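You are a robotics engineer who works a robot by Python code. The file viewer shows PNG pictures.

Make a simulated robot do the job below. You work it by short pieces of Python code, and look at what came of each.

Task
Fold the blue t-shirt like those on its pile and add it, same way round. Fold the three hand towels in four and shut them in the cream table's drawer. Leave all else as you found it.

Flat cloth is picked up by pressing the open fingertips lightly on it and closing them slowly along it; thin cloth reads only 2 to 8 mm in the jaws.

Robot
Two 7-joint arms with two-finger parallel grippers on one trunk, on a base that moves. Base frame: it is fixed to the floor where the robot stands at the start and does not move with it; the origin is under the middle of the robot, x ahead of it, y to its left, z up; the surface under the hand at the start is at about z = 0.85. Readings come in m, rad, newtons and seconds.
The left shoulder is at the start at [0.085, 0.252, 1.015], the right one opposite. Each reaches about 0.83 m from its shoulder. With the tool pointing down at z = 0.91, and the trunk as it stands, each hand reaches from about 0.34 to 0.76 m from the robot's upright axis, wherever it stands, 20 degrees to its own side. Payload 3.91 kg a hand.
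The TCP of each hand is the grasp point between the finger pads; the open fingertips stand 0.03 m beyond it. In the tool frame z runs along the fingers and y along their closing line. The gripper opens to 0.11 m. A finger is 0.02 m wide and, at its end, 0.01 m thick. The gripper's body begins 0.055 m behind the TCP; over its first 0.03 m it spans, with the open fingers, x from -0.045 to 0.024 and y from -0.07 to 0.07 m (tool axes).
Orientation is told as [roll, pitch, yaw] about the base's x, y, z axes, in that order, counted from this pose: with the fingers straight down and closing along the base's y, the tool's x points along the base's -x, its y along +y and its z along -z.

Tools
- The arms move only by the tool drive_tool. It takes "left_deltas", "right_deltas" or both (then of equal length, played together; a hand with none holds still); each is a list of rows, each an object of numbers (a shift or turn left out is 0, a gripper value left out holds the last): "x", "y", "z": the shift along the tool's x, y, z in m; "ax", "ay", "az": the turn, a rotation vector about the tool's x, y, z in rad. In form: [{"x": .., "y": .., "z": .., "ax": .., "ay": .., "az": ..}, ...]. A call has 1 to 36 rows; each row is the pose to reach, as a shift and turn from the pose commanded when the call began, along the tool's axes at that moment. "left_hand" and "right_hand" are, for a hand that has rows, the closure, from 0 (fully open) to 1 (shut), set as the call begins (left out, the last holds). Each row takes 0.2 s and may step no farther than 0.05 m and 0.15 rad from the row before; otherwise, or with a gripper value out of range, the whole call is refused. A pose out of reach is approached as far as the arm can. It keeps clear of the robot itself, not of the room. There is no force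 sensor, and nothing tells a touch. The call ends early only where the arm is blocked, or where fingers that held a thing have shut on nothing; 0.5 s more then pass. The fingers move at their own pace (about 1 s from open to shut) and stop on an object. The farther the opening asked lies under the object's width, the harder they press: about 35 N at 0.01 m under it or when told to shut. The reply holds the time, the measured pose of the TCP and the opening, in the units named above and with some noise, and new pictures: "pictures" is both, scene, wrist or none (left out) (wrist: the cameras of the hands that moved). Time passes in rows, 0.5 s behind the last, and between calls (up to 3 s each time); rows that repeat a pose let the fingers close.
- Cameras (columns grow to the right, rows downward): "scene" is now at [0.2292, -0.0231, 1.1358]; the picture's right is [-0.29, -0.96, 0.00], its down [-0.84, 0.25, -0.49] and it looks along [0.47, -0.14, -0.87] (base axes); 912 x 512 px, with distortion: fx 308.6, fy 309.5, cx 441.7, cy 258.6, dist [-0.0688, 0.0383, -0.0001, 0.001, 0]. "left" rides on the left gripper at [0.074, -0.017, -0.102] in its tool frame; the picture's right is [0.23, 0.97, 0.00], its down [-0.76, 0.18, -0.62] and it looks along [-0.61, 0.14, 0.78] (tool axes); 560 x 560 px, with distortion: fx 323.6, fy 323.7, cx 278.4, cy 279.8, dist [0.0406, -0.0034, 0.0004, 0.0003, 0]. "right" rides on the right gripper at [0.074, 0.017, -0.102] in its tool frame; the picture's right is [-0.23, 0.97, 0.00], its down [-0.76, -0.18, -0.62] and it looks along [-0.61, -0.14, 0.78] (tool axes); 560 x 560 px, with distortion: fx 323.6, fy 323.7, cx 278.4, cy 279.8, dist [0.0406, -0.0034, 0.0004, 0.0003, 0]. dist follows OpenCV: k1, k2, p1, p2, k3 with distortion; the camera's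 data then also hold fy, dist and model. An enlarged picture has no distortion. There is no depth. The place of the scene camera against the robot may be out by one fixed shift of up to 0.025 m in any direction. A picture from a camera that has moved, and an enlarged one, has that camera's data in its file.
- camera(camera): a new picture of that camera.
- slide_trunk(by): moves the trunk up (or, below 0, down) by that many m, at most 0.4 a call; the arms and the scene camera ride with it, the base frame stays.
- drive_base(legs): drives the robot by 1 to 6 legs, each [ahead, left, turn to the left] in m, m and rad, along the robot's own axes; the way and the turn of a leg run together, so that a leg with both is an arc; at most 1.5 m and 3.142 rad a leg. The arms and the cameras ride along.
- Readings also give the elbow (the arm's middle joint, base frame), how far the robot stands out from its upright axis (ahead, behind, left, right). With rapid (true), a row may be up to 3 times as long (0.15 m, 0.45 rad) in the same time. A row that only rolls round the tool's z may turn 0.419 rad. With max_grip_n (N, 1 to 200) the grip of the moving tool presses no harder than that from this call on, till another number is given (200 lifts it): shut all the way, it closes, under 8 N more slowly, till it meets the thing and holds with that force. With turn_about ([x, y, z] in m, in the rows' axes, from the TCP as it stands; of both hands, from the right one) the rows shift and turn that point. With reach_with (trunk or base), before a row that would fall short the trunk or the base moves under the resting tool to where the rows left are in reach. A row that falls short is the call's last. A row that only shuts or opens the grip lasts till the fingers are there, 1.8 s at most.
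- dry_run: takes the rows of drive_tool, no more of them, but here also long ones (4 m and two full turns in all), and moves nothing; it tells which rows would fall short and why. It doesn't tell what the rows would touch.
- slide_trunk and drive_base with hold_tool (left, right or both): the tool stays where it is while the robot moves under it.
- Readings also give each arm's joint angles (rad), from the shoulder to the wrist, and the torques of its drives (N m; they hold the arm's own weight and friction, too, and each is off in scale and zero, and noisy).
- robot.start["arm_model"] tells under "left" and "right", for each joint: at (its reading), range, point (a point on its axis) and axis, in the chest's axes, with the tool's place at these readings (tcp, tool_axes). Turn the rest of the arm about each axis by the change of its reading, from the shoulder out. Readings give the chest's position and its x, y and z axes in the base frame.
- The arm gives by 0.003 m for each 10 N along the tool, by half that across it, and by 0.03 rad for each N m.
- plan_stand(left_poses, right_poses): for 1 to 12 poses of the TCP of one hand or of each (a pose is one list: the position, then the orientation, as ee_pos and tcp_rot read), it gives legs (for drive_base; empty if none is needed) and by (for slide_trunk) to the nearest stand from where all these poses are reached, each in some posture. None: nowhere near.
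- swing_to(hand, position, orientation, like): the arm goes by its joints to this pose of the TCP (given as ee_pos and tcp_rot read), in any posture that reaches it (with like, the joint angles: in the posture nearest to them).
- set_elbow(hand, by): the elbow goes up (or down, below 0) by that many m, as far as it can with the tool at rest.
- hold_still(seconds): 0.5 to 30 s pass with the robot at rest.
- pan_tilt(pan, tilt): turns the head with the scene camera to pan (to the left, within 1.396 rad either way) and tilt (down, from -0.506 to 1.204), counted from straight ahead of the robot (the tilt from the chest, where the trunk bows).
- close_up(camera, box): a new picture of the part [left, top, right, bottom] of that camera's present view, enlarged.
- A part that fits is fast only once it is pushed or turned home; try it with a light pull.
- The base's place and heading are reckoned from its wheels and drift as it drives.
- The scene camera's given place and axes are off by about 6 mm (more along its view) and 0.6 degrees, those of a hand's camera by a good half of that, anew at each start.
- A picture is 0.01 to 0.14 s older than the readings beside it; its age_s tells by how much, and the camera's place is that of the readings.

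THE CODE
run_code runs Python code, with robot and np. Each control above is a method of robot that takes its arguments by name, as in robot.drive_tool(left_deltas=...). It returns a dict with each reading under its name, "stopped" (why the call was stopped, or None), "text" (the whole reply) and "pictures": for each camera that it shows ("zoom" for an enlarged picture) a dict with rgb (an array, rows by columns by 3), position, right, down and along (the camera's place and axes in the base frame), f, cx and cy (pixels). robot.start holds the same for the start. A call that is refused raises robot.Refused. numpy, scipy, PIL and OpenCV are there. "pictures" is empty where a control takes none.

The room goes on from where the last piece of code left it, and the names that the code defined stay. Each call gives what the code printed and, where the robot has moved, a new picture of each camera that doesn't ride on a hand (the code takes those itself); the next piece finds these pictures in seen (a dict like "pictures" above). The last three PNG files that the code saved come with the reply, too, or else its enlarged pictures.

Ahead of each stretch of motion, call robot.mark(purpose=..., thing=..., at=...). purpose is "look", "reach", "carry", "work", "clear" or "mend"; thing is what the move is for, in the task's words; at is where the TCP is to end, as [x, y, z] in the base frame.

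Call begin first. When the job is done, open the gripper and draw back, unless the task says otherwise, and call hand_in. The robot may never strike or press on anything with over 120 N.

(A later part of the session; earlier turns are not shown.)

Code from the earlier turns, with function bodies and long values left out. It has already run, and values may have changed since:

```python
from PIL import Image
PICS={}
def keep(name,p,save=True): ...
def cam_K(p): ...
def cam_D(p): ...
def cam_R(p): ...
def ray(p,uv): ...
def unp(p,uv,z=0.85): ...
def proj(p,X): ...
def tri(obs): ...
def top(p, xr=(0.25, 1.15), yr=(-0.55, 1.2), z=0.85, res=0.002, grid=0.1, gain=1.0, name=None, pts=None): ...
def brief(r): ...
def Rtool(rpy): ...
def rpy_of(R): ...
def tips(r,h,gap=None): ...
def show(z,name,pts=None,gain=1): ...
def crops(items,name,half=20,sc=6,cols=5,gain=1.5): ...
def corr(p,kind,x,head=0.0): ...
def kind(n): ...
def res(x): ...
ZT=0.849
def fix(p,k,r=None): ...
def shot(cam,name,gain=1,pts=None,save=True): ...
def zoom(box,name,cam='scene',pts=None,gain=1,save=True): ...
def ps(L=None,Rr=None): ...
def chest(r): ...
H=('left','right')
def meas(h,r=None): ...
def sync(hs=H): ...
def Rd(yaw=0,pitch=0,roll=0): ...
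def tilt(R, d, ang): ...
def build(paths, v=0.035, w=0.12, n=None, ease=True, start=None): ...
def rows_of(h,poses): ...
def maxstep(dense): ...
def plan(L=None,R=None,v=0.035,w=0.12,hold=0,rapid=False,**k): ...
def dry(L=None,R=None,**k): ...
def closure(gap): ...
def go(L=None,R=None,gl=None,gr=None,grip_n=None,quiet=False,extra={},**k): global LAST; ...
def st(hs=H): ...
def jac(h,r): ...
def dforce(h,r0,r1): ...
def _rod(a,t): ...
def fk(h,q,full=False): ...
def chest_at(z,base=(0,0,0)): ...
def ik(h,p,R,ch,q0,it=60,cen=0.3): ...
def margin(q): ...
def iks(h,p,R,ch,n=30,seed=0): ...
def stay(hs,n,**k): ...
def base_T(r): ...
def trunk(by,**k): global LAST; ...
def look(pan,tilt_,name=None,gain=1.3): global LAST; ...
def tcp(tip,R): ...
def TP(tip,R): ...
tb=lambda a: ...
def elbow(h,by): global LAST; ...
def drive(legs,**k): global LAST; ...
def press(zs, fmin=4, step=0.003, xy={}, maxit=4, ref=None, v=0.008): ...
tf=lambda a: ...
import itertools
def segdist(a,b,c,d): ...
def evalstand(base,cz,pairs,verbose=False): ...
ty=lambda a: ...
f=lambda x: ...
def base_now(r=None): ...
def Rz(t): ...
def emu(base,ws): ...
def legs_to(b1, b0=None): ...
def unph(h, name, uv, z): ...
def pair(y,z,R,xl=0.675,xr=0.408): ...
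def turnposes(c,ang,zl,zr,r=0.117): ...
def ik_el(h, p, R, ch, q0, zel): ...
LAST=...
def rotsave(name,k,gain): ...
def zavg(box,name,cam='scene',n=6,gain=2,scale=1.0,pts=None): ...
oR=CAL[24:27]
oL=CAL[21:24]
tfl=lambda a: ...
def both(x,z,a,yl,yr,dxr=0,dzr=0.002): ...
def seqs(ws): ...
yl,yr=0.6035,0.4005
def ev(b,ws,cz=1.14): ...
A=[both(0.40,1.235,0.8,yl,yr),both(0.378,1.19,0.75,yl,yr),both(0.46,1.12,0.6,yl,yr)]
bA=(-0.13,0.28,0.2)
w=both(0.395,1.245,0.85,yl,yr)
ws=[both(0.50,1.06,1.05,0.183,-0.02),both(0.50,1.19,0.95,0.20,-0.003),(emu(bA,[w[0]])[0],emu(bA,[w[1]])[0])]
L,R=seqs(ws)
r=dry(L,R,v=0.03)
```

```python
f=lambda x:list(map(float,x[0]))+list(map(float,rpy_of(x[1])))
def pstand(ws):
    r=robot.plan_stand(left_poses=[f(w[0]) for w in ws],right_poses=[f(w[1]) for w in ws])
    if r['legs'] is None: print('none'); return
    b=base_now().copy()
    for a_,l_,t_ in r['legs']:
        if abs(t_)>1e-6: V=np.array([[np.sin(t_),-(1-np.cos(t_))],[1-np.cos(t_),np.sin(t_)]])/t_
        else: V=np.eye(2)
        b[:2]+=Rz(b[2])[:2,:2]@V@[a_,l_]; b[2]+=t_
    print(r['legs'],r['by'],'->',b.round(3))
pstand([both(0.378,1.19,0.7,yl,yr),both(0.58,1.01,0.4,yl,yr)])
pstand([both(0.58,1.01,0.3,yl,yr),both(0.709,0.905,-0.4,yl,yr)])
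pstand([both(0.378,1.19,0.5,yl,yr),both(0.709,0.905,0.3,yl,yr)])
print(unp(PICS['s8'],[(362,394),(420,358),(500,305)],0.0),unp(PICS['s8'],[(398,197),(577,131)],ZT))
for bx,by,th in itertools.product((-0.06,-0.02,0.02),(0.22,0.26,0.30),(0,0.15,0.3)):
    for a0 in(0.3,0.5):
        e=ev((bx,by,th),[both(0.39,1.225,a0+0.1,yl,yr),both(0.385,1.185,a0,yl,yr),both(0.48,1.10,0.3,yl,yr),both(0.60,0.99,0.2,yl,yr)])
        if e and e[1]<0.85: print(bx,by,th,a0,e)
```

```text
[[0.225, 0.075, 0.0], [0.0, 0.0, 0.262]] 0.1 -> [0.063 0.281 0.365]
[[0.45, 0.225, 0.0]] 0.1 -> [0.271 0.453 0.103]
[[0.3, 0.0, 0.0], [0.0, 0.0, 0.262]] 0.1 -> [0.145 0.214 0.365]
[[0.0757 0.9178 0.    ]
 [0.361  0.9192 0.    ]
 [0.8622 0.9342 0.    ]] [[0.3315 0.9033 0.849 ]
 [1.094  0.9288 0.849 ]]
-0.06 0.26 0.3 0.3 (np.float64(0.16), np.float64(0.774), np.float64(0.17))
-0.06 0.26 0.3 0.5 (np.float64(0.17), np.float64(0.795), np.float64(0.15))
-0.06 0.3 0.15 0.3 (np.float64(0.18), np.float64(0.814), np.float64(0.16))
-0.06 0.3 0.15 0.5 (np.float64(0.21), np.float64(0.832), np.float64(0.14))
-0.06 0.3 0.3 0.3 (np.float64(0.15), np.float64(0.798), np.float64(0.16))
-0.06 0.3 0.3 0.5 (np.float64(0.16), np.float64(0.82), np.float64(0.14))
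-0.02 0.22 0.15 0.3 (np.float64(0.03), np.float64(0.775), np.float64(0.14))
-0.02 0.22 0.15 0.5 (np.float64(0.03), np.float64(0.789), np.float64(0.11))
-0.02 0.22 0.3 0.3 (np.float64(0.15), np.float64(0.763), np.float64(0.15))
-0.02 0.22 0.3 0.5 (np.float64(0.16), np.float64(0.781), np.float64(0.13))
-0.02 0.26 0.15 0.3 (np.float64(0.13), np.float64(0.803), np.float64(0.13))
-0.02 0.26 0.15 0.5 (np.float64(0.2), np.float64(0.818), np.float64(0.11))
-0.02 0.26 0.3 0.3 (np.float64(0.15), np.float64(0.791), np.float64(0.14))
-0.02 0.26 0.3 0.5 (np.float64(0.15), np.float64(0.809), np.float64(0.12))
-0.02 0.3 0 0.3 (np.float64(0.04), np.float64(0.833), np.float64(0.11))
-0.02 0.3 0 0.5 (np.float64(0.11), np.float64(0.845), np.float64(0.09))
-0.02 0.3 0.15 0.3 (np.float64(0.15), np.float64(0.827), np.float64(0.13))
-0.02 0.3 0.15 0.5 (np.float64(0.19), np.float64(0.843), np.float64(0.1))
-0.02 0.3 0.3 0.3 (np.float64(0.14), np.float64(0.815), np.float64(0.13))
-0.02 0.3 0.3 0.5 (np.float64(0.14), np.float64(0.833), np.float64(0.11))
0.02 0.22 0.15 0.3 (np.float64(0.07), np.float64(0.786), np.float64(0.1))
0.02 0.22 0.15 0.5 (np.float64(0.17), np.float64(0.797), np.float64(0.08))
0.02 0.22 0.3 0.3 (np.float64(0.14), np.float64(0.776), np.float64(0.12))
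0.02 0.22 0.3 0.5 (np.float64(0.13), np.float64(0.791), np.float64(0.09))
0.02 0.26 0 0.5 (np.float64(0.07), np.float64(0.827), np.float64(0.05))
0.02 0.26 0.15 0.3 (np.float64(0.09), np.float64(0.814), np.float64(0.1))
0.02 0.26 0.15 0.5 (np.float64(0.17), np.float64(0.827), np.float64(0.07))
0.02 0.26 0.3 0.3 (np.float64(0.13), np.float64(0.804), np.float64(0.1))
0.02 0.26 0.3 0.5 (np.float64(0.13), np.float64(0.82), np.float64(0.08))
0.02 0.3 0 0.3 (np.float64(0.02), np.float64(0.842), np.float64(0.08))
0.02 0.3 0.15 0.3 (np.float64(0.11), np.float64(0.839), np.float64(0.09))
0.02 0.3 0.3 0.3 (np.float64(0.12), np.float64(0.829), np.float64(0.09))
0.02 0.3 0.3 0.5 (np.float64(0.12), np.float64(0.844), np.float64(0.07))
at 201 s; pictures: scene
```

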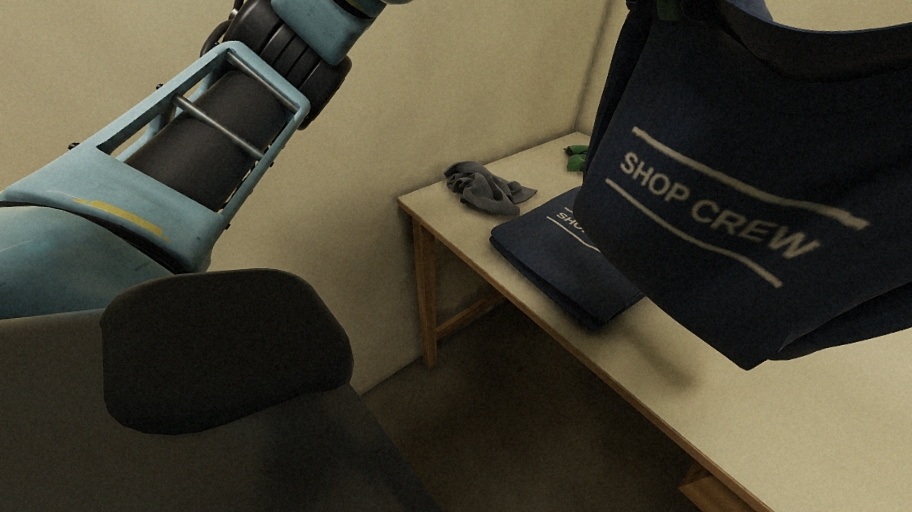

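```python
for cz in(1.20,1.24):
  print('cz',cz)
  for b in[(0.06,0.28,0.3),(0.06,0.26,0.2),(0.06,0.28,0.2),(0.06,0.30,0.25)]:
    print(b,ev(b,[both(0.39,1.235,0.4,yl,yr),both(0.385,1.185,0.3,yl,yr),both(0.48,1.10,0.2,yl,yr),both(0.62,0.975,0.0,yl,yr)],cz),ev(b,[both(0.65,0.95,-0.05,yl,yr)],cz))
  for b in[(0.22,0.28,0.2),(0.24,0.28,0.2),(0.24,0.30,0.2),(0.24,0.30,0.25),(0.22,0.32,0.2)]:
    print(b,ev(b,[both(0.62,0.975,0.0,yl,yr)],cz),[ev(b,[both(0.709,0.905,-a,yl,yr)],cz) for a in(0.4,0.55)])
```

```text
cz 1.2
(0.06, 0.28, 0.3) (np.float64(0.25), np.float64(0.831), np.float64(0.16)) (np.float64(0.29), np.float64(0.592), np.float64(0.57))
(0.06, 0.26, 0.2) (np.float64(0.23), np.float64(0.826), np.float64(0.15)) (np.float64(0.18), np.float64(0.648), np.float64(0.57))
(0.06, 0.28, 0.2) (np.float64(0.24), np.float64(0.839), np.float64(0.15)) (np.float64(0.3), np.float64(0.662), np.float64(0.57))
(0.06, 0.3, 0.25) (np.float64(0.26), np.float64(0.848), np.float64(0.15)) (np.float64(0.43), np.float64(0.651), np.float64(0.56))
(0.22, 0.28, 0.2) (np.float64(0.48), np.float64(0.813), np.float64(0.37)) [(np.float64(0.26), np.float64(0.69), np.float64(0.56)), (np.float64(0.11), np.float64(0.641), np.float64(0.6))]
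(0.24, 0.28, 0.2) (np.float64(0.48), np.float64(0.821), np.float64(0.36)) [(np.float64(0.28), np.float64(0.711), np.float64(0.55)), (np.float64(0.15), np.float64(0.674), np.float64(0.58))]
(0.24, 0.3, 0.2) (np.float64(0.48), np.float64(0.833), np.float64(0.35)) [(np.float64(0.29), np.float64(0.723), np.float64(0.54)), (np.float64(0.15), np.float64(0.687), np.float64(0.57))]
(0.24, 0.3, 0.25) (np.float64(0.49), np.float64(0.828), np.float64(0.35)) [(np.float64(0.27), np.float64(0.71), np.float64(0.54)), (np.float64(0.13), np.float64(0.668), np.float64(0.57))]
(0.22, 0.32, 0.2) (np.float64(0.49), np.float64(0.836), np.float64(0.37)) [(np.float64(0.27), np.float64(0.714), np.float64(0.56)), (np.float64(0.12), np.float64(0.667), np.float64(0.59))]
cz 1.24
(0.06, 0.28, 0.3) (np.float64(0.34), np.float64(0.827), np.float64(0.22)) None
(0.06, 0.26, 0.2) (np.float64(0.26), np.float64(0.824), np.float64(0.22)) None
(0.06, 0.28, 0.2) (np.float64(0.3), np.float64(0.838), np.float64(0.22)) None
(0.06, 0.3, 0.25) (np.float64(0.32), np.float64(0.846), np.float64(0.22)) None
(0.22, 0.28, 0.2) (np.float64(0.51), np.float64(0.801), np.float64(0.42)) [(np.float64(0.22), np.float64(0.645), np.float64(0.6)), None]
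(0.24, 0.28, 0.2) (np.float64(0.51), np.float64(0.809), np.float64(0.4)) [(np.float64(0.31), np.float64(0.677), np.float64(0.58)), None]
(0.24, 0.3, 0.2) (np.float64(0.56), np.float64(0.821), np.float64(0.39)) [(np.float64(0.32), np.float64(0.689), np.float64(0.58)), (np.float64(0.16), np.float64(0.631), np.float64(0.61))]
(0.24, 0.3, 0.25) (np.float64(0.56), np.float64(0.815), np.float64(0.39)) [(np.float64(0.3), np.float64(0.671), np.float64(0.58)), None]
(0.22, 0.32, 0.2) (np.float64(0.56), np.float64(0.824), np.float64(0.41)) [(np.float64(0.29), np.float64(0.672), np.float64(0.59)), None]
at 201 s; pictures: none, as the robot has not moved
```

```python
robot.mark(purpose='carry',thing='folded blue t-shirt, onto its pile',at=[0.72,0.40,0.93])
look(0.2,0.8)
trunk(0.07,hold_tool='both')
bA=(0.06,0.27,0.22)
w=both(0.39,1.24,0.4,yl,yr); L,R=emu(bA,[w[0]]),emu(bA,[w[1]])
r=dry(L,R,v=0.03)
if 'every row' in r['text']:
    go(L,R,v=0.03,quiet=True)
    bn=base_now(); mid=(0.0,bn[1]+0.015,bn[2])
    drive([legs_to(mid),legs_to(bA,mid)]); print(LAST['stands out'])
    p=shot('scene','s6',gain=1.8); shot('left','l3',gain=1.8); shot('right','r3',gain=1.8)
```

```text
left [0.3776 0.452  1.2636] err mm [0. 0. 0.] rot err [0. 0. 0.] gap 0.0075 q [ 1.97  0.83 -1.11  1.92  1.16 -1.48 -0.75] elbow [0.08 0.69 1.24]
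right [0.3597 0.2555 1.263 ] err mm [0. 0. 0.] rot err [0. 0. 0.] gap 0.0055 q [ 2.34  0.09 -1.53  1.6   1.18 -1.75  0.05] elbow [ 0.21 -0.04  1.36]
t 205.1 base [-0.1534, 0.1828, 0.107] chest [-0.1331, 0.1835, 1.2157]
9 rows; every row is in reach
left [0.378  0.6016 1.2682] err mm [-1.3  0.   1.2] rot err [ 0.002 -0.001  0.002] gap 0.0075 q [ 2.24  1.03 -1.14  2.15  1.81 -1.84 -0.61] elbow [0.16 0.83 1.29]
right [0.3774 0.3984 1.2699] err mm [-0.3 -0.3  1. ] rot err [ 0.002  0.004 -0.003] gap 0.0055 q [ 2.38 -0.01 -1.26  1.72  1.74 -1.94  0.41] elbow [0.43 0.12 1.37]
t 211.3 base [0.0598, 0.2668, 0.216] chest [0.0795, 0.2726, 1.2148]
[0.42, 0.28, 0.6, 0.31]
at 213 s; pictures: scene, s6.png, l3.png, r3.png
```

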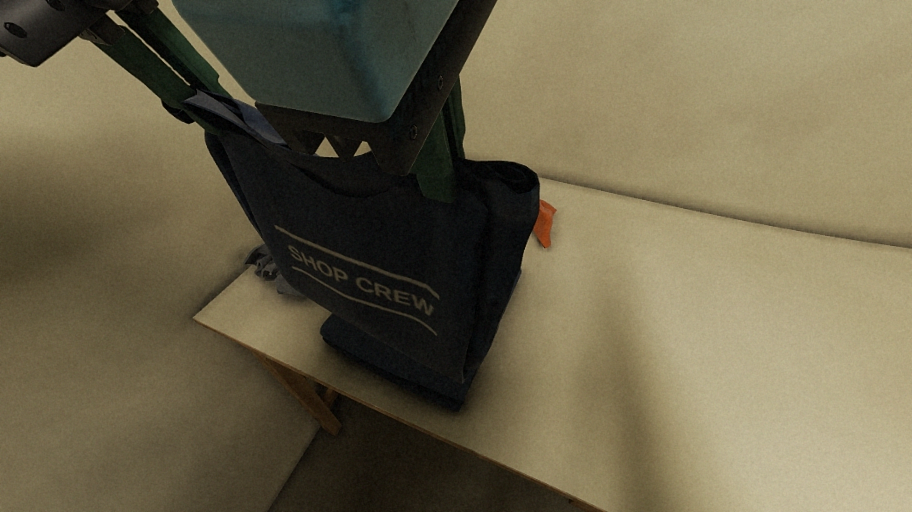

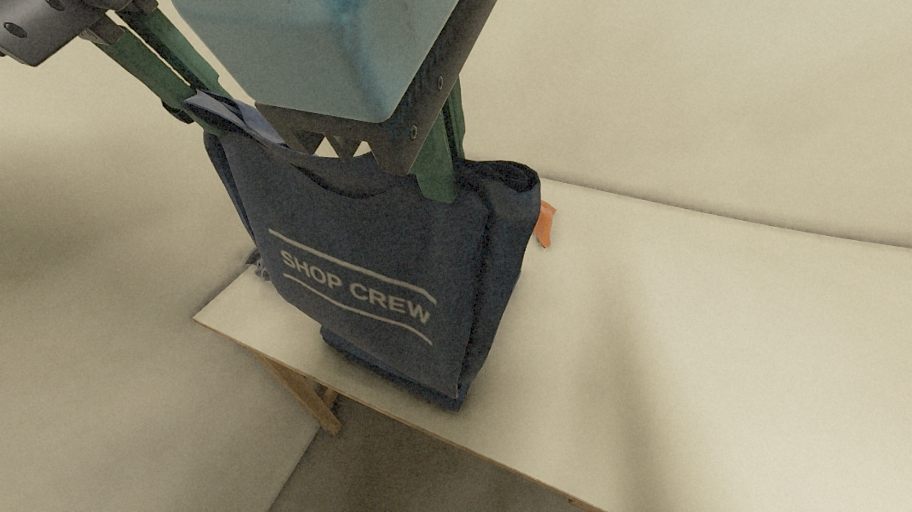

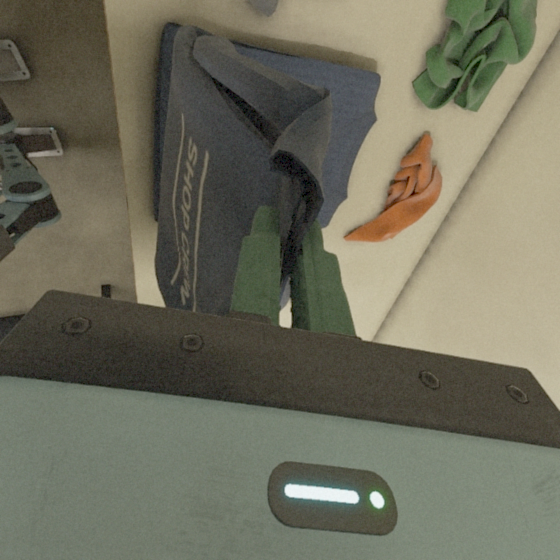

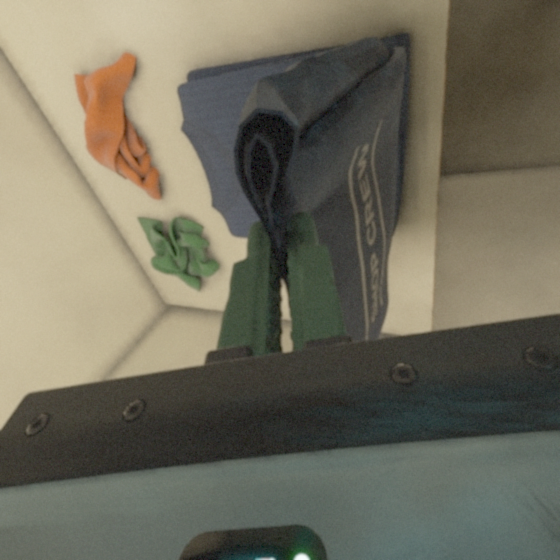

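```python
st(); print(LAST['stands out'])
shot('left','l3',save=False); shot('right','r3',save=False)
kw=dict(xr=(0.3,0.85),yr=(0.28,0.75),z=0.876,res=0.001,gain=2.0,grid=0.05)
Image.fromarray(np.hstack([top(PICS['l3'],**kw),top(PICS['r3'],**kw),top(PICS['z4'],**kw)])).save('t6.png')
```

```text
left [0.378  0.6016 1.2682] err mm [-1.3  0.   1.2] rot err [ 0.002 -0.001  0.002] gap 0.0075 q [ 2.24  1.03 -1.14  2.15  1.81 -1.84 -0.61] elbow [0.16 0.83 1.29]
right [0.3774 0.3984 1.2699] err mm [-0.3 -0.3  1. ] rot err [ 0.002  0.004 -0.003] gap 0.0055 q [ 2.38 -0.01 -1.26  1.72  1.74 -1.94  0.41] elbow [0.43 0.12 1.37]
t 211.3 base [0.0598, 0.2668, 0.216] chest [0.0795, 0.2726, 1.2148]
[0.42, 0.28, 0.6, 0.31]
at 214 s; pictures: t6.png
```

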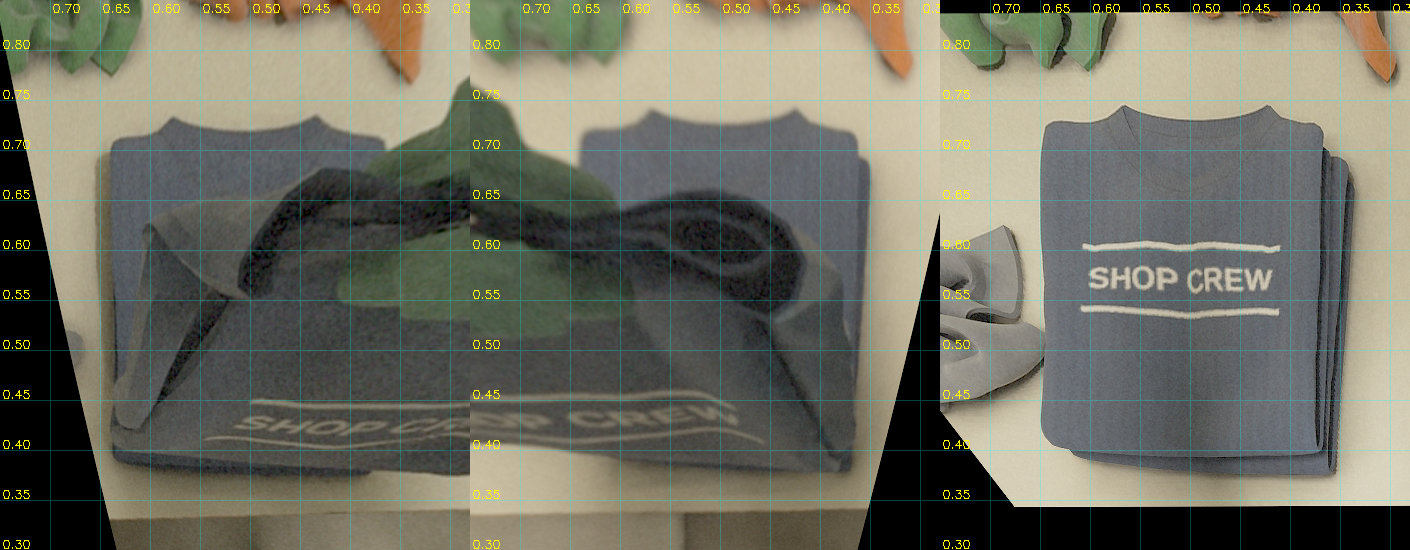

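```python
yl,yr=0.606,0.403
ws=[both(0.381,1.205,0.3,yl,yr),both(0.425,1.16,0.25,yl,yr),both(0.52,1.068,0.15,yl,yr),both(0.615,0.977,0.0,yl,yr)]
L,R=seqs(ws); r=dry(L,R,v=0.022)
if 'every row' in r['text']:
    go(L,R,v=0.022); print(LAST['stands out'])
    shot('left','l3',gain=1.8); shot('right','r3',gain=1.8)
    p=shot('scene','s6',save=False); top(p,**kw,name='t6')
```

```text
19 rows; every row is in reach
left [0.6142 0.6059 1.009 ] err mm [-0.8 -0.1  2. ] rot err [ 0.004 -0.007  0.002] gap 0.0075 q [ 1.82  0.46 -1.46  1.12  1.47 -1.61 -1.14] elbow [0.32 0.71 1.19]
right [0.6139 0.4019 1.0091] err mm [-1.1 -1.1  0.1] rot err [ 0.     0.004 -0.004] gap 0.0055 q [ 1.91  0.   -1.66  0.97  1.64 -1.52 -0.38] elbow [0.47 0.13 1.21]
t 218.5 base [0.0599, 0.267, 0.217] chest [0.0794, 0.2719, 1.2149]
[0.68, 0.28, 0.44, 0.31]
at 219 s; pictures: scene, l3.png, r3.png, t6.png
```

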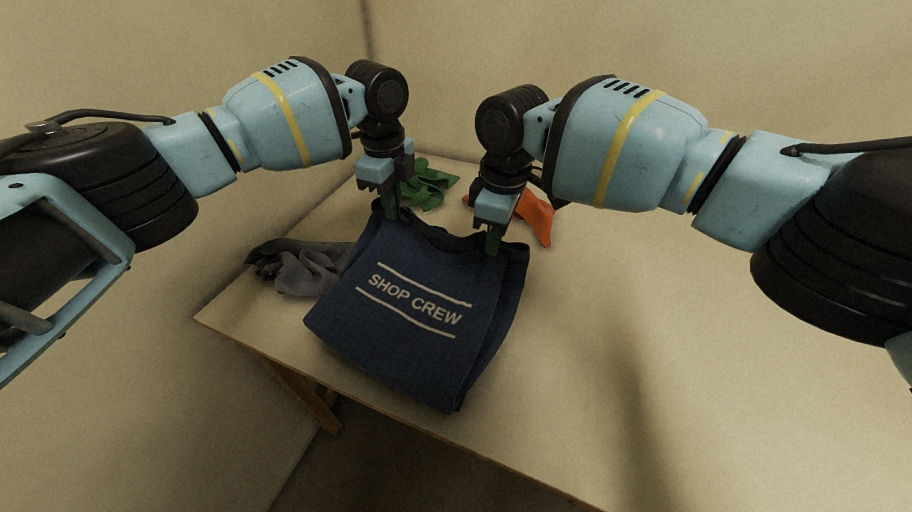

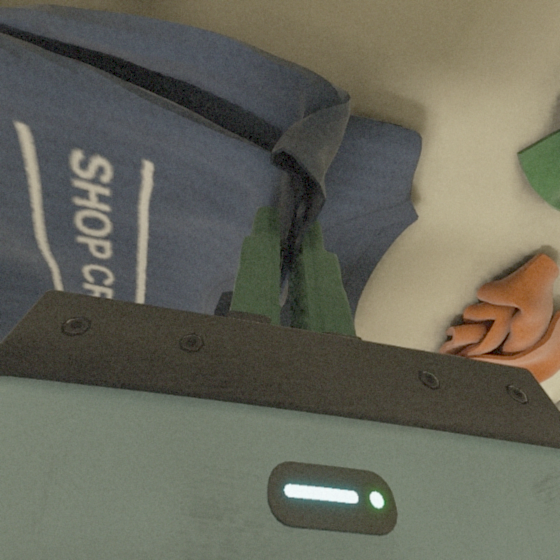

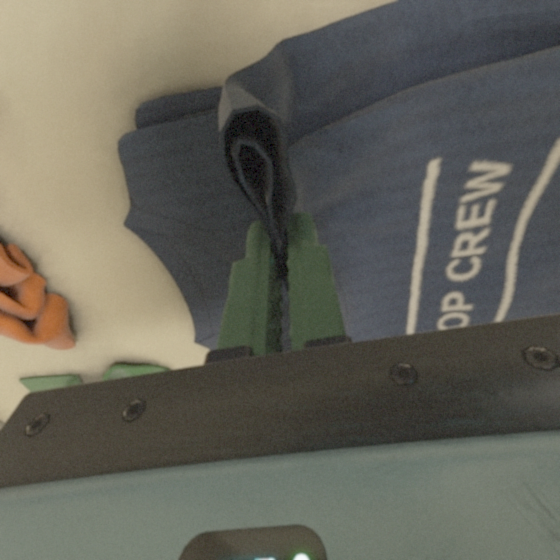

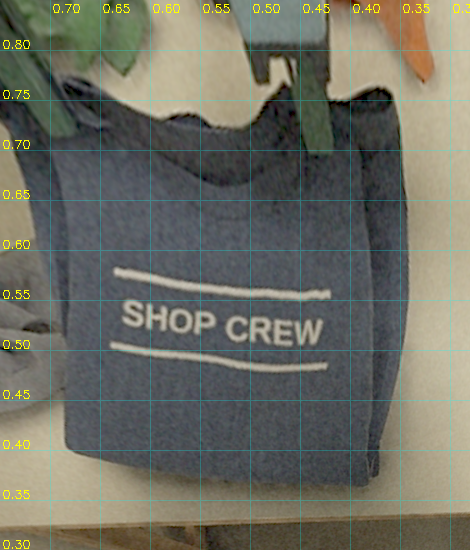

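```python
st()
drive([legs_to((0.23,0.28,0.217))],hold_tool='both'); print(LAST['stands out'])
ws=[both(0.665,0.935,-0.25,yl,yr),both(0.703,0.903,-0.5,yl,yr)]
L,R=seqs(ws); r=dry(L,R,v=0.02)
if 'every row' in r['text']:
    go(L,R,v=0.02)
    shot('left','l3',gain=1.8); shot('right','r3',gain=1.8)
    p=shot('scene','s6',save=False); top(p,**dict(kw,z=0.89),name='t6')
```

```text
left [0.6142 0.6059 1.009 ] err mm [-0.8 -0.1  2. ] rot err [ 0.004 -0.007  0.002] gap 0.0075 q [ 1.82  0.46 -1.46  1.12  1.47 -1.61 -1.14] elbow [0.32 0.71 1.19]
right [0.6139 0.4019 1.0091] err mm [-1.1 -1.1  0.1] rot err [ 0.     0.004 -0.004] gap 0.0055 q [ 1.91  0.   -1.66  0.97  1.64 -1.52 -0.38] elbow [0.47 0.13 1.21]
t 218.5 base [0.0599, 0.267, 0.217] chest [0.0794, 0.2719, 1.2149]
left [0.612  0.6069 1.0092] err mm [-3.   0.9  2.2] rot err [-0.002 -0.003  0.005] gap 0.0075 q [ 1.77  0.88 -1.45  1.96  1.51 -1.62 -0.71] elbow [0.39 0.82 1.18]
right [0.6119 0.4026 1.01  ] err mm [-3.1 -0.4  1. ] rot err [0.005 0.005 0.   ] gap 0.0055 q [ 1.95  0.15 -1.66  1.72  1.62 -1.47  0.22] elbow [0.65 0.1  1.23]
t 223.2 base [0.2264, 0.2805, 0.218] chest [0.2476, 0.2845, 1.2152]
[0.51, 0.28, 0.56, 0.32]
9 rows; every row is in reach
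left [0.7136 0.6065 0.9329] err mm [-3.8  0.5  3.6] rot err [ 0.002 -0.001  0.007] gap 0.0078 q [ 1.7   0.31 -1.55  0.85  1.63 -1.89 -1.22] elbow [0.51 0.68 1.15]
right [0.7132 0.4027 0.9326] err mm [-4.2 -0.3  1.3] rot err [0.007 0.01  0.002] gap 0.0058 q [ 1.7  -0.03 -1.59  0.8   1.88 -1.68 -0.53] elbow [0.63 0.15 1.15]
t 225.9 base [0.2265, 0.2805, 0.218] chest [0.2475, 0.2844, 1.2153]
at 227 s; pictures: scene, l3.png, r3.png, t6.png
```

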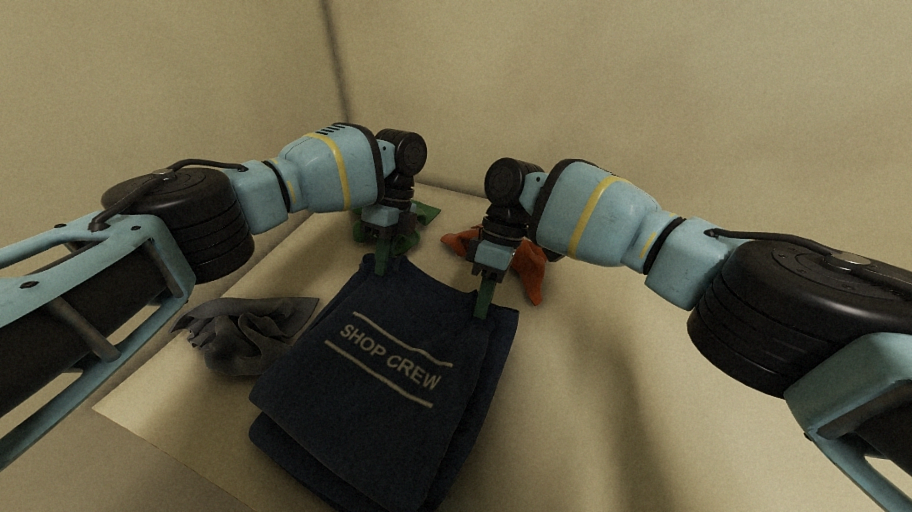

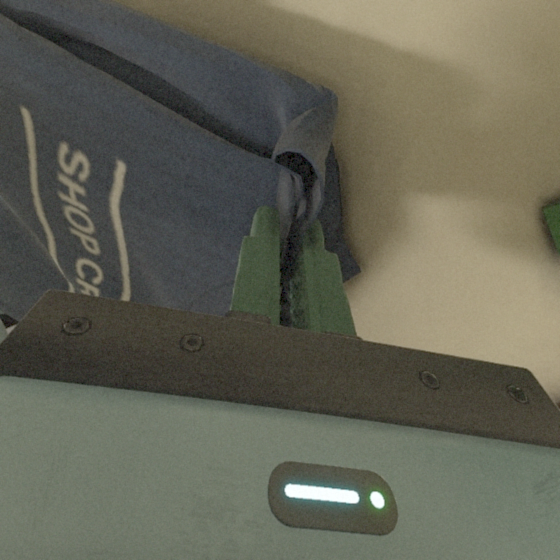

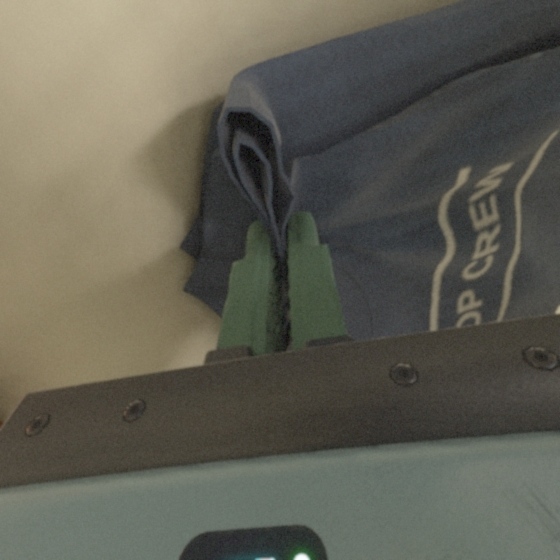

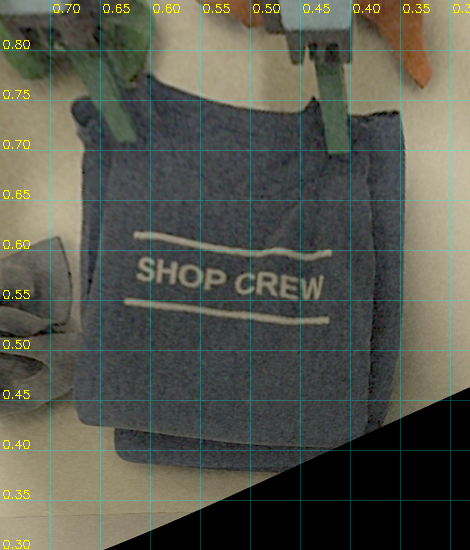

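```python
st()
w1=both(0.710,0.894,-0.52,yl-0.002,yr,dzr=0.003)
w2=both(0.713,0.898,-0.5,yl-0.002,yr,dzr=0.003)
ws=[both(0.745,0.905,-0.4,yl-0.002,yr),both(0.775,0.935,-0.15,yl-0.002,yr),both(0.76,0.99,0.1,yl-0.002,yr-0.03)]
L,R=seqs([w1,w2]+ws); r=dry(L,R,v=0.02)
if 'every row' in r['text']:
    go([w1[0]],[w1[1]],n=2,ease=False,quiet=True)
    robot.mark(purpose='clear',thing='folded blue t-shirt on its pile',at=[0.757,0.373,1.02])
    go([w2[0]],[w2[1]],n=2,ease=False,gl=0.026,gr=0.026,grip_n=200,quiet=True)
    L,R=seqs(ws); go(L,R,v=0.02)
    shot('left','l3',gain=1.8); shot('right','r3',gain=1.8)
    p=zavg([220,190,600,512],'z6',n=3,gain=2.0)
```

```text
left [0.7136 0.6065 0.9329] err mm [-3.8  0.5  3.6] rot err [ 0.002 -0.001  0.007] gap 0.0078 q [ 1.7   0.31 -1.55  0.85  1.63 -1.89 -1.22] elbow [0.51 0.68 1.15]
right [0.7132 0.4027 0.9326] err mm [-4.2 -0.3  1.3] rot err [0.007 0.01  0.002] gap 0.0058 q [ 1.7  -0.03 -1.59  0.8   1.88 -1.68 -0.53] elbow [0.63 0.15 1.15]
t 225.9 base [0.2265, 0.2805, 0.218] chest [0.2475, 0.2844, 1.2153]
10 rows; every row is in reach
left [0.7541 0.6059 1.0224] err mm [-2.9  1.9  2.5] rot err [ 0.    -0.005  0.009] gap 0.0255 q [ 1.84  0.59 -1.49  1.41  1.46 -1.53 -0.96] elbow [0.46 0.75 1.2 ]
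right [0.7547 0.3724 1.0216] err mm [-2.3 -0.6 -0.3] rot err [0.005 0.004 0.   ] gap 0.0255 q [ 1.99  0.21 -1.72  1.4   1.6  -1.44 -0.17] elbow [0.65 0.08 1.24]
t 235.1 base [0.2265, 0.2805, 0.218] chest [0.2478, 0.2846, 1.2161]
at 235 s; pictures: scene, l3.png, r3.png, z6.png
```

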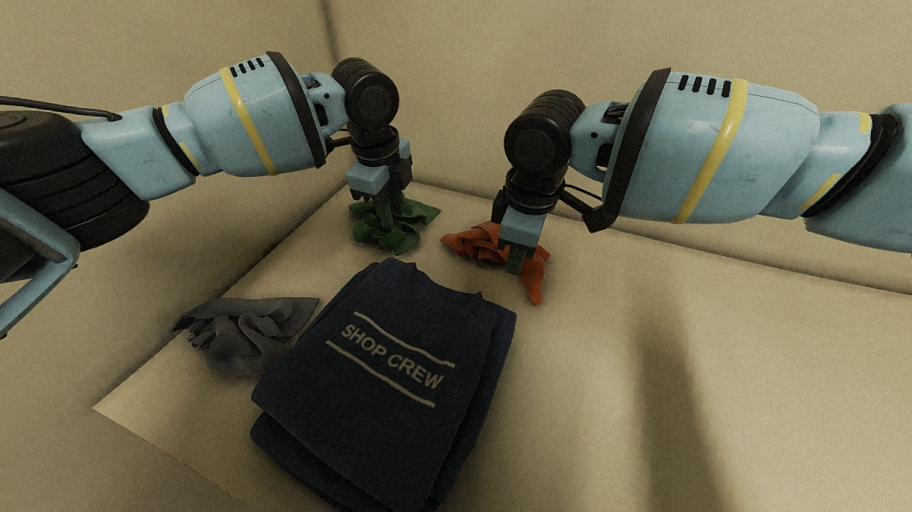

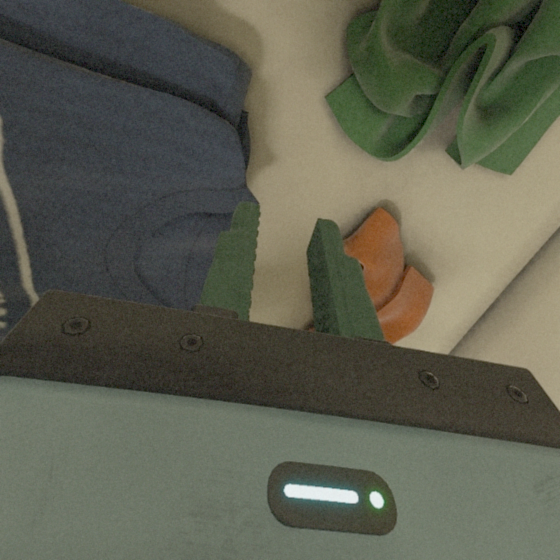

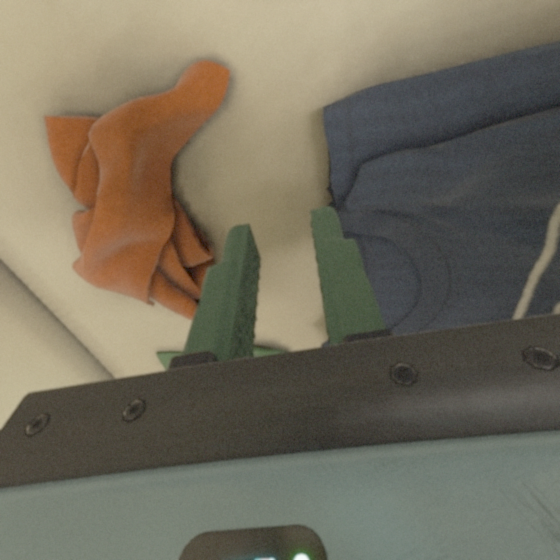

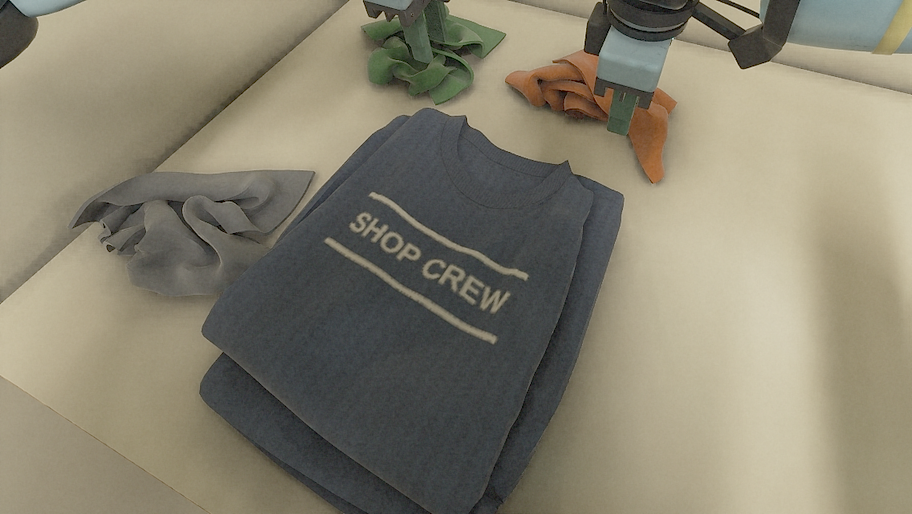

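```python
kw=dict(xr=(0.32,0.82),yr=(0.28,0.74),z=0.885,res=0.001,grid=0.05)
Image.fromarray(np.hstack([top(PICS['l3'],gain=2,**kw),top(PICS['z6'],**kw),top(PICS['r3'],gain=2,**kw)])).save('t6.png')
print('hem R corner',tri([(PICS['z6'],(624,196)),(PICS['r3'],(324,107))]))
print('hem L corner',tri([(PICS['z6'],(402,116)),(PICS['l3'],(250,68))]))
print('collar R',tri([(PICS['z6'],(568,161)),(PICS['r3'],(332,207))]))
print('collar L',tri([(PICS['z6'],(465,115)),(PICS['l3'],(258,200))]))
print('bar R',tri([(PICS['z6'],(527,277)),(PICS['r3'],(559,205))]))
print('bar L',tri([(PICS['z6'],(371,194)),(PICS['l3'],(2,122))]))
zavg([330,280,560,512],'z7',n=4,gain=2.4); zavg([230,230,430,470],'z8',n=4,gain=2.4)
```

```text
hem R corner (array([0.735 , 0.3504, 0.883 ]), [0.0020987114547165978, 0.0020987114547164776])
hem L corner (array([0.7366, 0.6494, 0.8856]), [0.00130117547230545, 0.001301175472305331])
collar R (array([0.7404, 0.4179, 0.8975]), [0.007705754409214043, 0.007705754409214112])
collar L (array([0.7585, 0.5691, 0.8998]), [0.0012524518161915667, 0.0012524518161914735])
bar R (array([0.597 , 0.4216, 0.9042]), [0.009350543599035697, 0.009350543599035688])
bar L (array([0.6054, 0.5963, 0.9146]), [0.0024810796815588373, 0.0024810796815588287])
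at 235 s; pictures: t6.png, z7.png, z8.png
```

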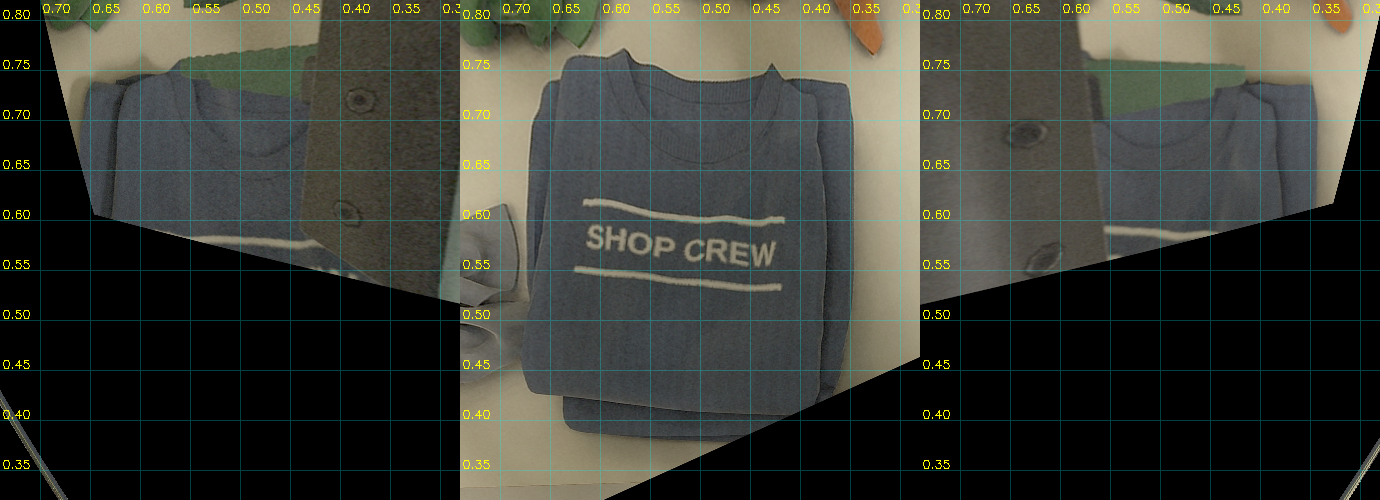

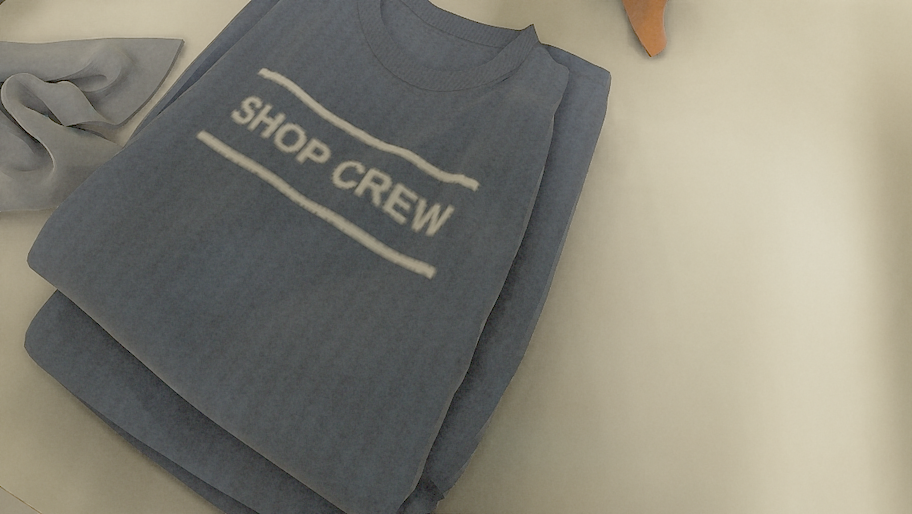

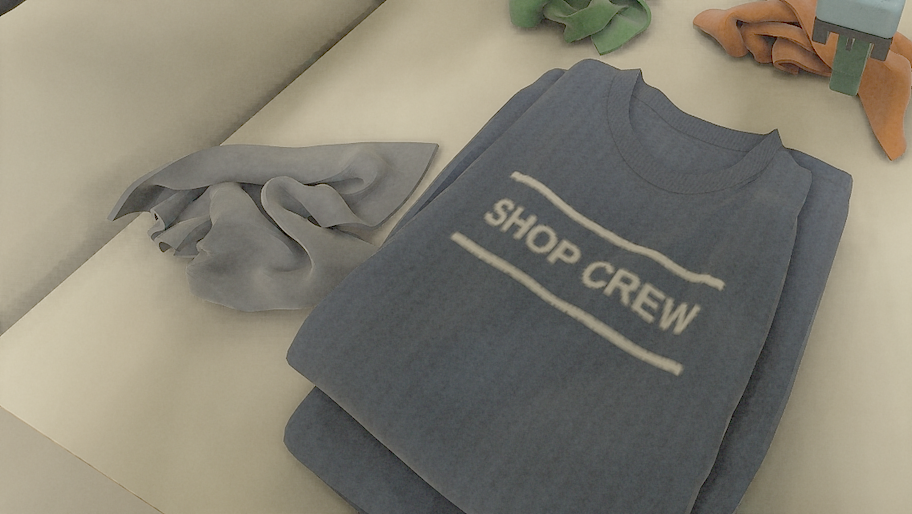

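```python
zavg([430,205,570,315],'o1',n=4,gain=1.8); zavg([30,40,250,330],'o2','right',n=3,gain=1.6); zavg([310,0,560,200],'g1','left',n=3,gain=2.0)
```

```text
at 235 s; pictures: o1.png, o2.png, g1.png
```

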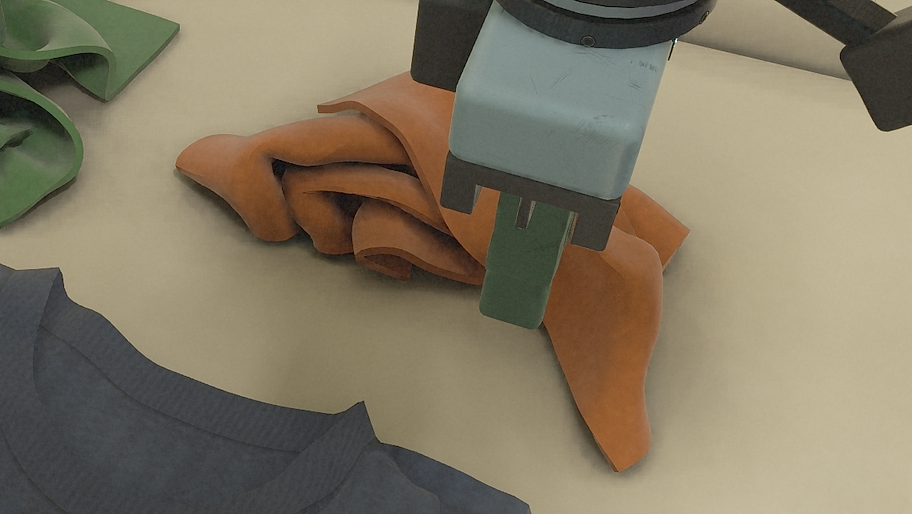

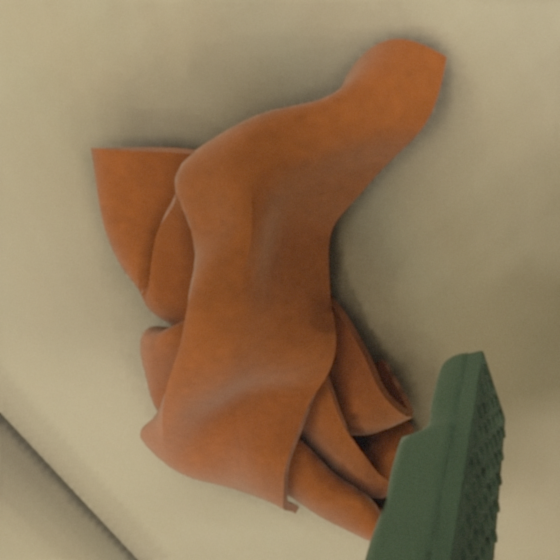

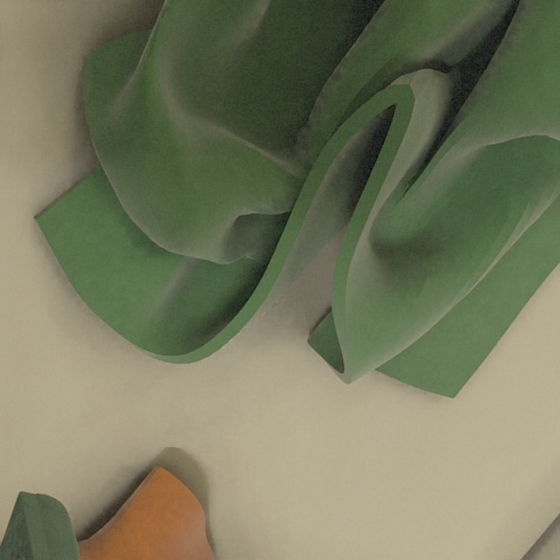

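```python
for n,a_,b_ in(('A',(617,470),(445,57)),('B',(318,107),(288,507)),('C',(690,232),(92,149)),('D?',(408,270),(413,420))):
    X,e=tri([(PICS['o1'],a_),(PICS['o2'],b_)]); print(n,X,np.round(e,4))
shot('right','r3',save=False); shot('left','l3',save=False)
print(unp(PICS['o2'],[(445,57),(92,149)],ZT+0.005), unp(PICS['o1'],[(617,470),(690,232)],ZT+0.005))
print('green',unp(PICS['g1'],[(35,217),(455,398)],ZT+0.004), unp(PICS['o1'],[(180,27)],ZT+0.004))
print('B from earlier',tri([(PICS['c1'],(388,445)),(PICS['o2'],(288,507))]))
```

```text
A [0.7977 0.3223 0.8445] [0.0024 0.0024]
B [0.9703 0.5242 0.844 ] [0.0007 0.0007]
C [0.9626 0.3208 0.8367] [0.0021 0.0021]
D? [0.8378 0.4376 0.8903] [0.0069 0.0069]
[[0.7947 0.3192 0.854 ]
 [0.9467 0.3178 0.854 ]] [[0.7908 0.3251 0.854 ]
 [0.945  0.3234 0.854 ]]
green [[0.7975 0.6397 0.853 ]
 [0.9895 0.615  0.853 ]] [0.9921 0.616  0.853 ]
B from earlier (array([0.9223, 0.4789, 0.8978]), [0.0007515093125738249, 0.0007515093125737121])
at 235 s; pictures: none, as the robot has not moved
```

```python
kw=dict(xr=(0.74,1.05),yr=(0.25,0.56),z=0.86,res=0.0006,grid=0.05)
Image.fromarray(np.hstack([top(PICS['o1'],**kw),top(PICS['o2'],**kw)])).save('t6.png')
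```

```text
at 235 s; pictures: t6.png
```

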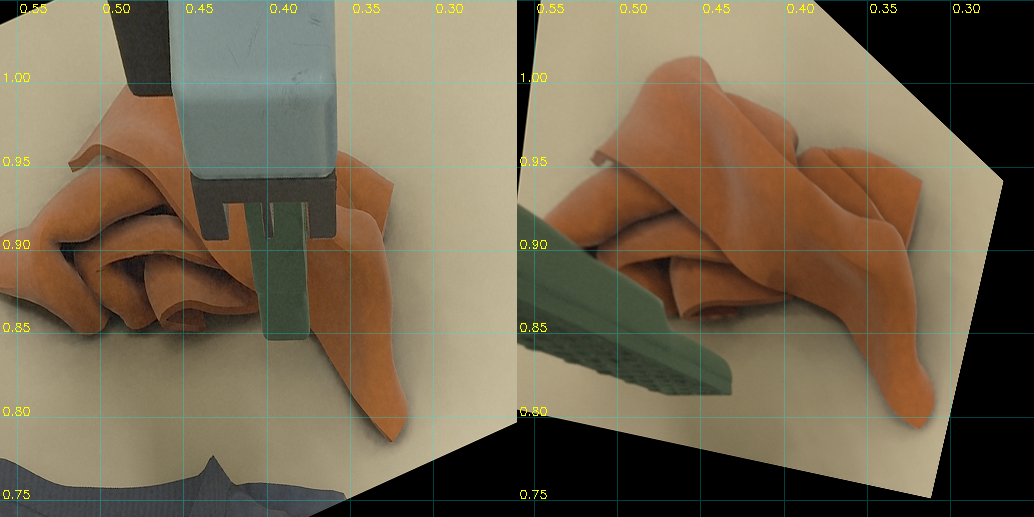

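```python
Ro=Rd(0.27)
R=[([0.80,0.335,0.96],Rd(0.6)),([0.813,0.325,0.92],Ro),([0.813,0.325,0.90],Ro)]
r=dry(R=R,v=0.025,w=0.14)
if 'every row' in r['text']:
    robot.mark(purpose='reach',thing='orange hand towel, a corner',at=[0.813,0.325,0.882])
    go(R=R,v=0.025,w=0.14,gr=0.06)
    def landing(h,z=ZT): return np.c_[tips(LAST,h)[:,:2]+(oL[:2] if h=='left' else oR[:2]),np.full(8,z)]
    shot('right','r3',gain=1.6,pts=landing('right'))
```

```text
13 rows; every row is in reach
right [0.8097 0.3249 0.8989] err mm [-3.3 -0.1 -1.1] rot err [ 0.005  0.007 -0.005] gap 0.0594 q [ 1.78  0.22 -1.78  1.1   1.59 -1.31  0.84] elbow [0.65 0.07 1.17]
t 238.3 base [0.2265, 0.2805, 0.218] chest [0.2482, 0.2846, 1.2154]
at 238 s; pictures: scene, r3.png
```

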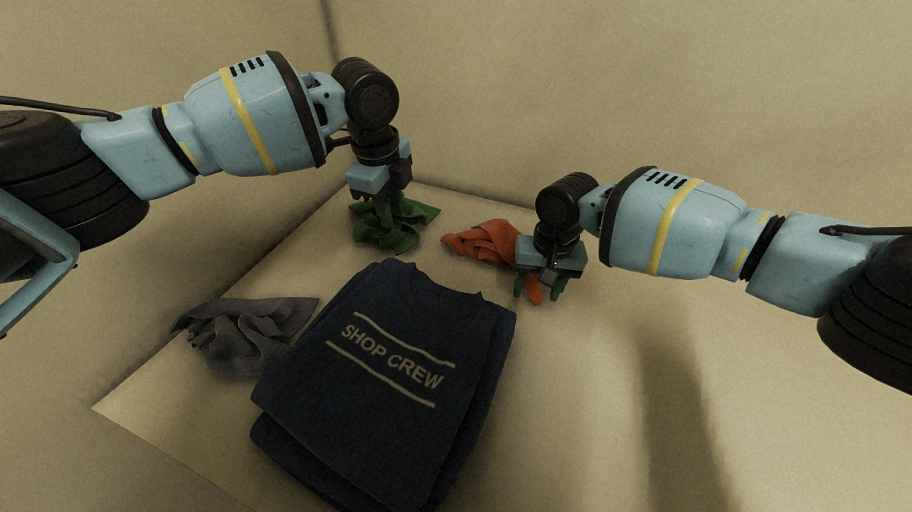

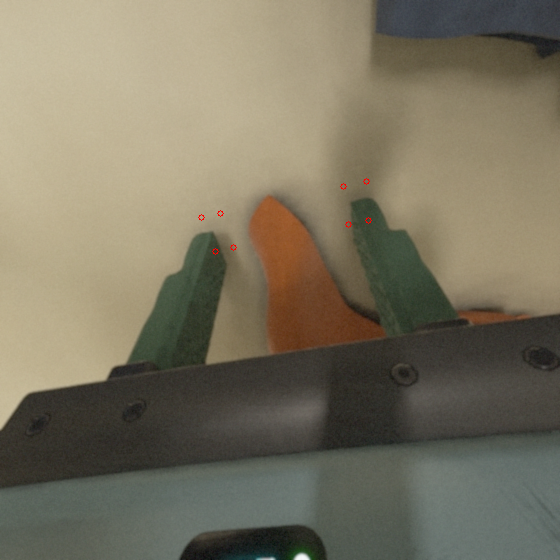

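```python
r0=LAST
ok=press({'right':0.880},xy={'right':[0.824,0.328]},fmin=1.5,v=0.012)
if ok:
    stay(['right'],4,gr=0,grip_n=25)
    zoom([160,100,420,340],'r3','right',gain=1.6)
```

```text
{'right': ([-3.6, -1.7, 6.2], 0.881, 0.88)}
right [0.8216 0.3263 0.8808] err mm [-2.4 -1.7  0.8] rot err [ 0.001 -0.002 -0.003] gap 0.0049 q [ 1.74  0.18 -1.78  1.    1.57 -1.3   0.78] elbow [0.65 0.09 1.15]
t 241.8 base [0.2265, 0.2805, 0.218] chest [0.248, 0.2845, 1.2155]
at 242 s; pictures: scene, r3.png
```

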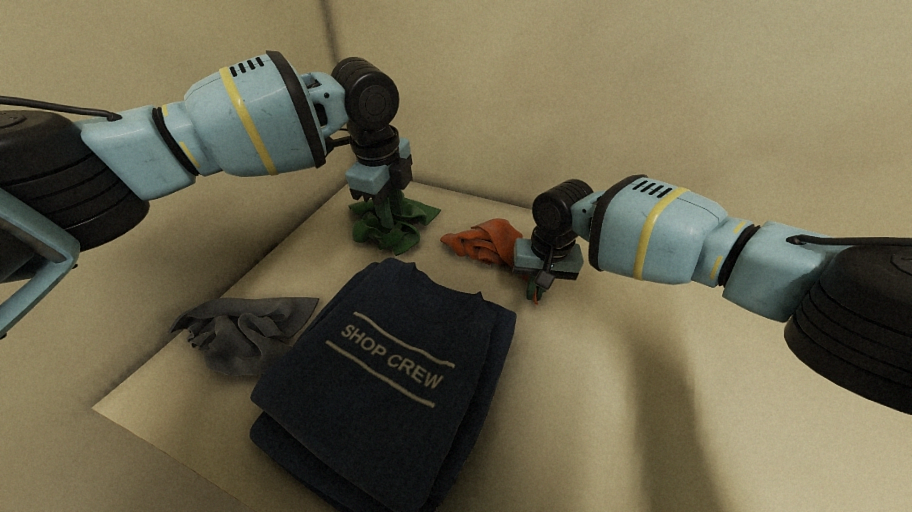

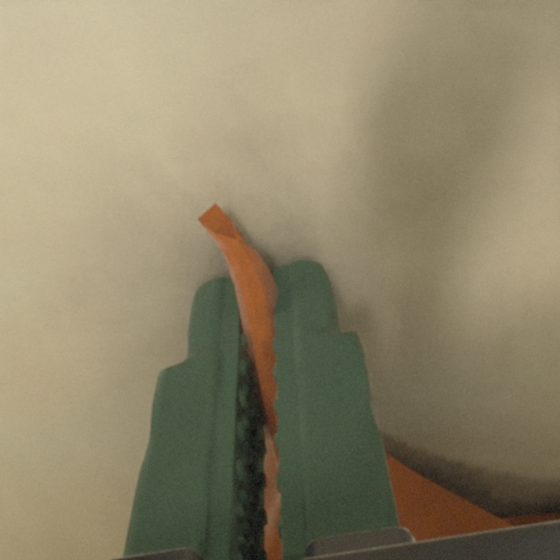

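```python
robot.mark(purpose='carry',thing='orange hand towel, to the free part of the table',at=[0.66,-0.08,1.3])
R=[([0.824,0.32,0.92],Ro),([0.83,0.22,1.08],tilt(Rd(0.27),[1,0.2],0.35)),([0.83,0.17,1.27],tilt(Rd(0.27),[1,0.2],0.8))]
r=dry(R=R,v=0.035)
if 'every row' in r['text']:
    go(R=R,v=0.035)
    zavg([440,60,800,400],'o1',n=3,gain=1.7)
```

```text
15 rows; every row is in reach
right [0.8284 0.1677 1.2681] err mm [-1.6 -2.3 -1.9] rot err [0.003 0.002 0.003] gap 0.0052 q [ 2.39  0.85 -1.63  1.86  1.29 -1.37  0.99] elbow [ 0.58 -0.14  1.33]
t 245.2 base [0.2265, 0.2805, 0.218] chest [0.2475, 0.2845, 1.2167]
at 246 s; pictures: scene, o1.png
```

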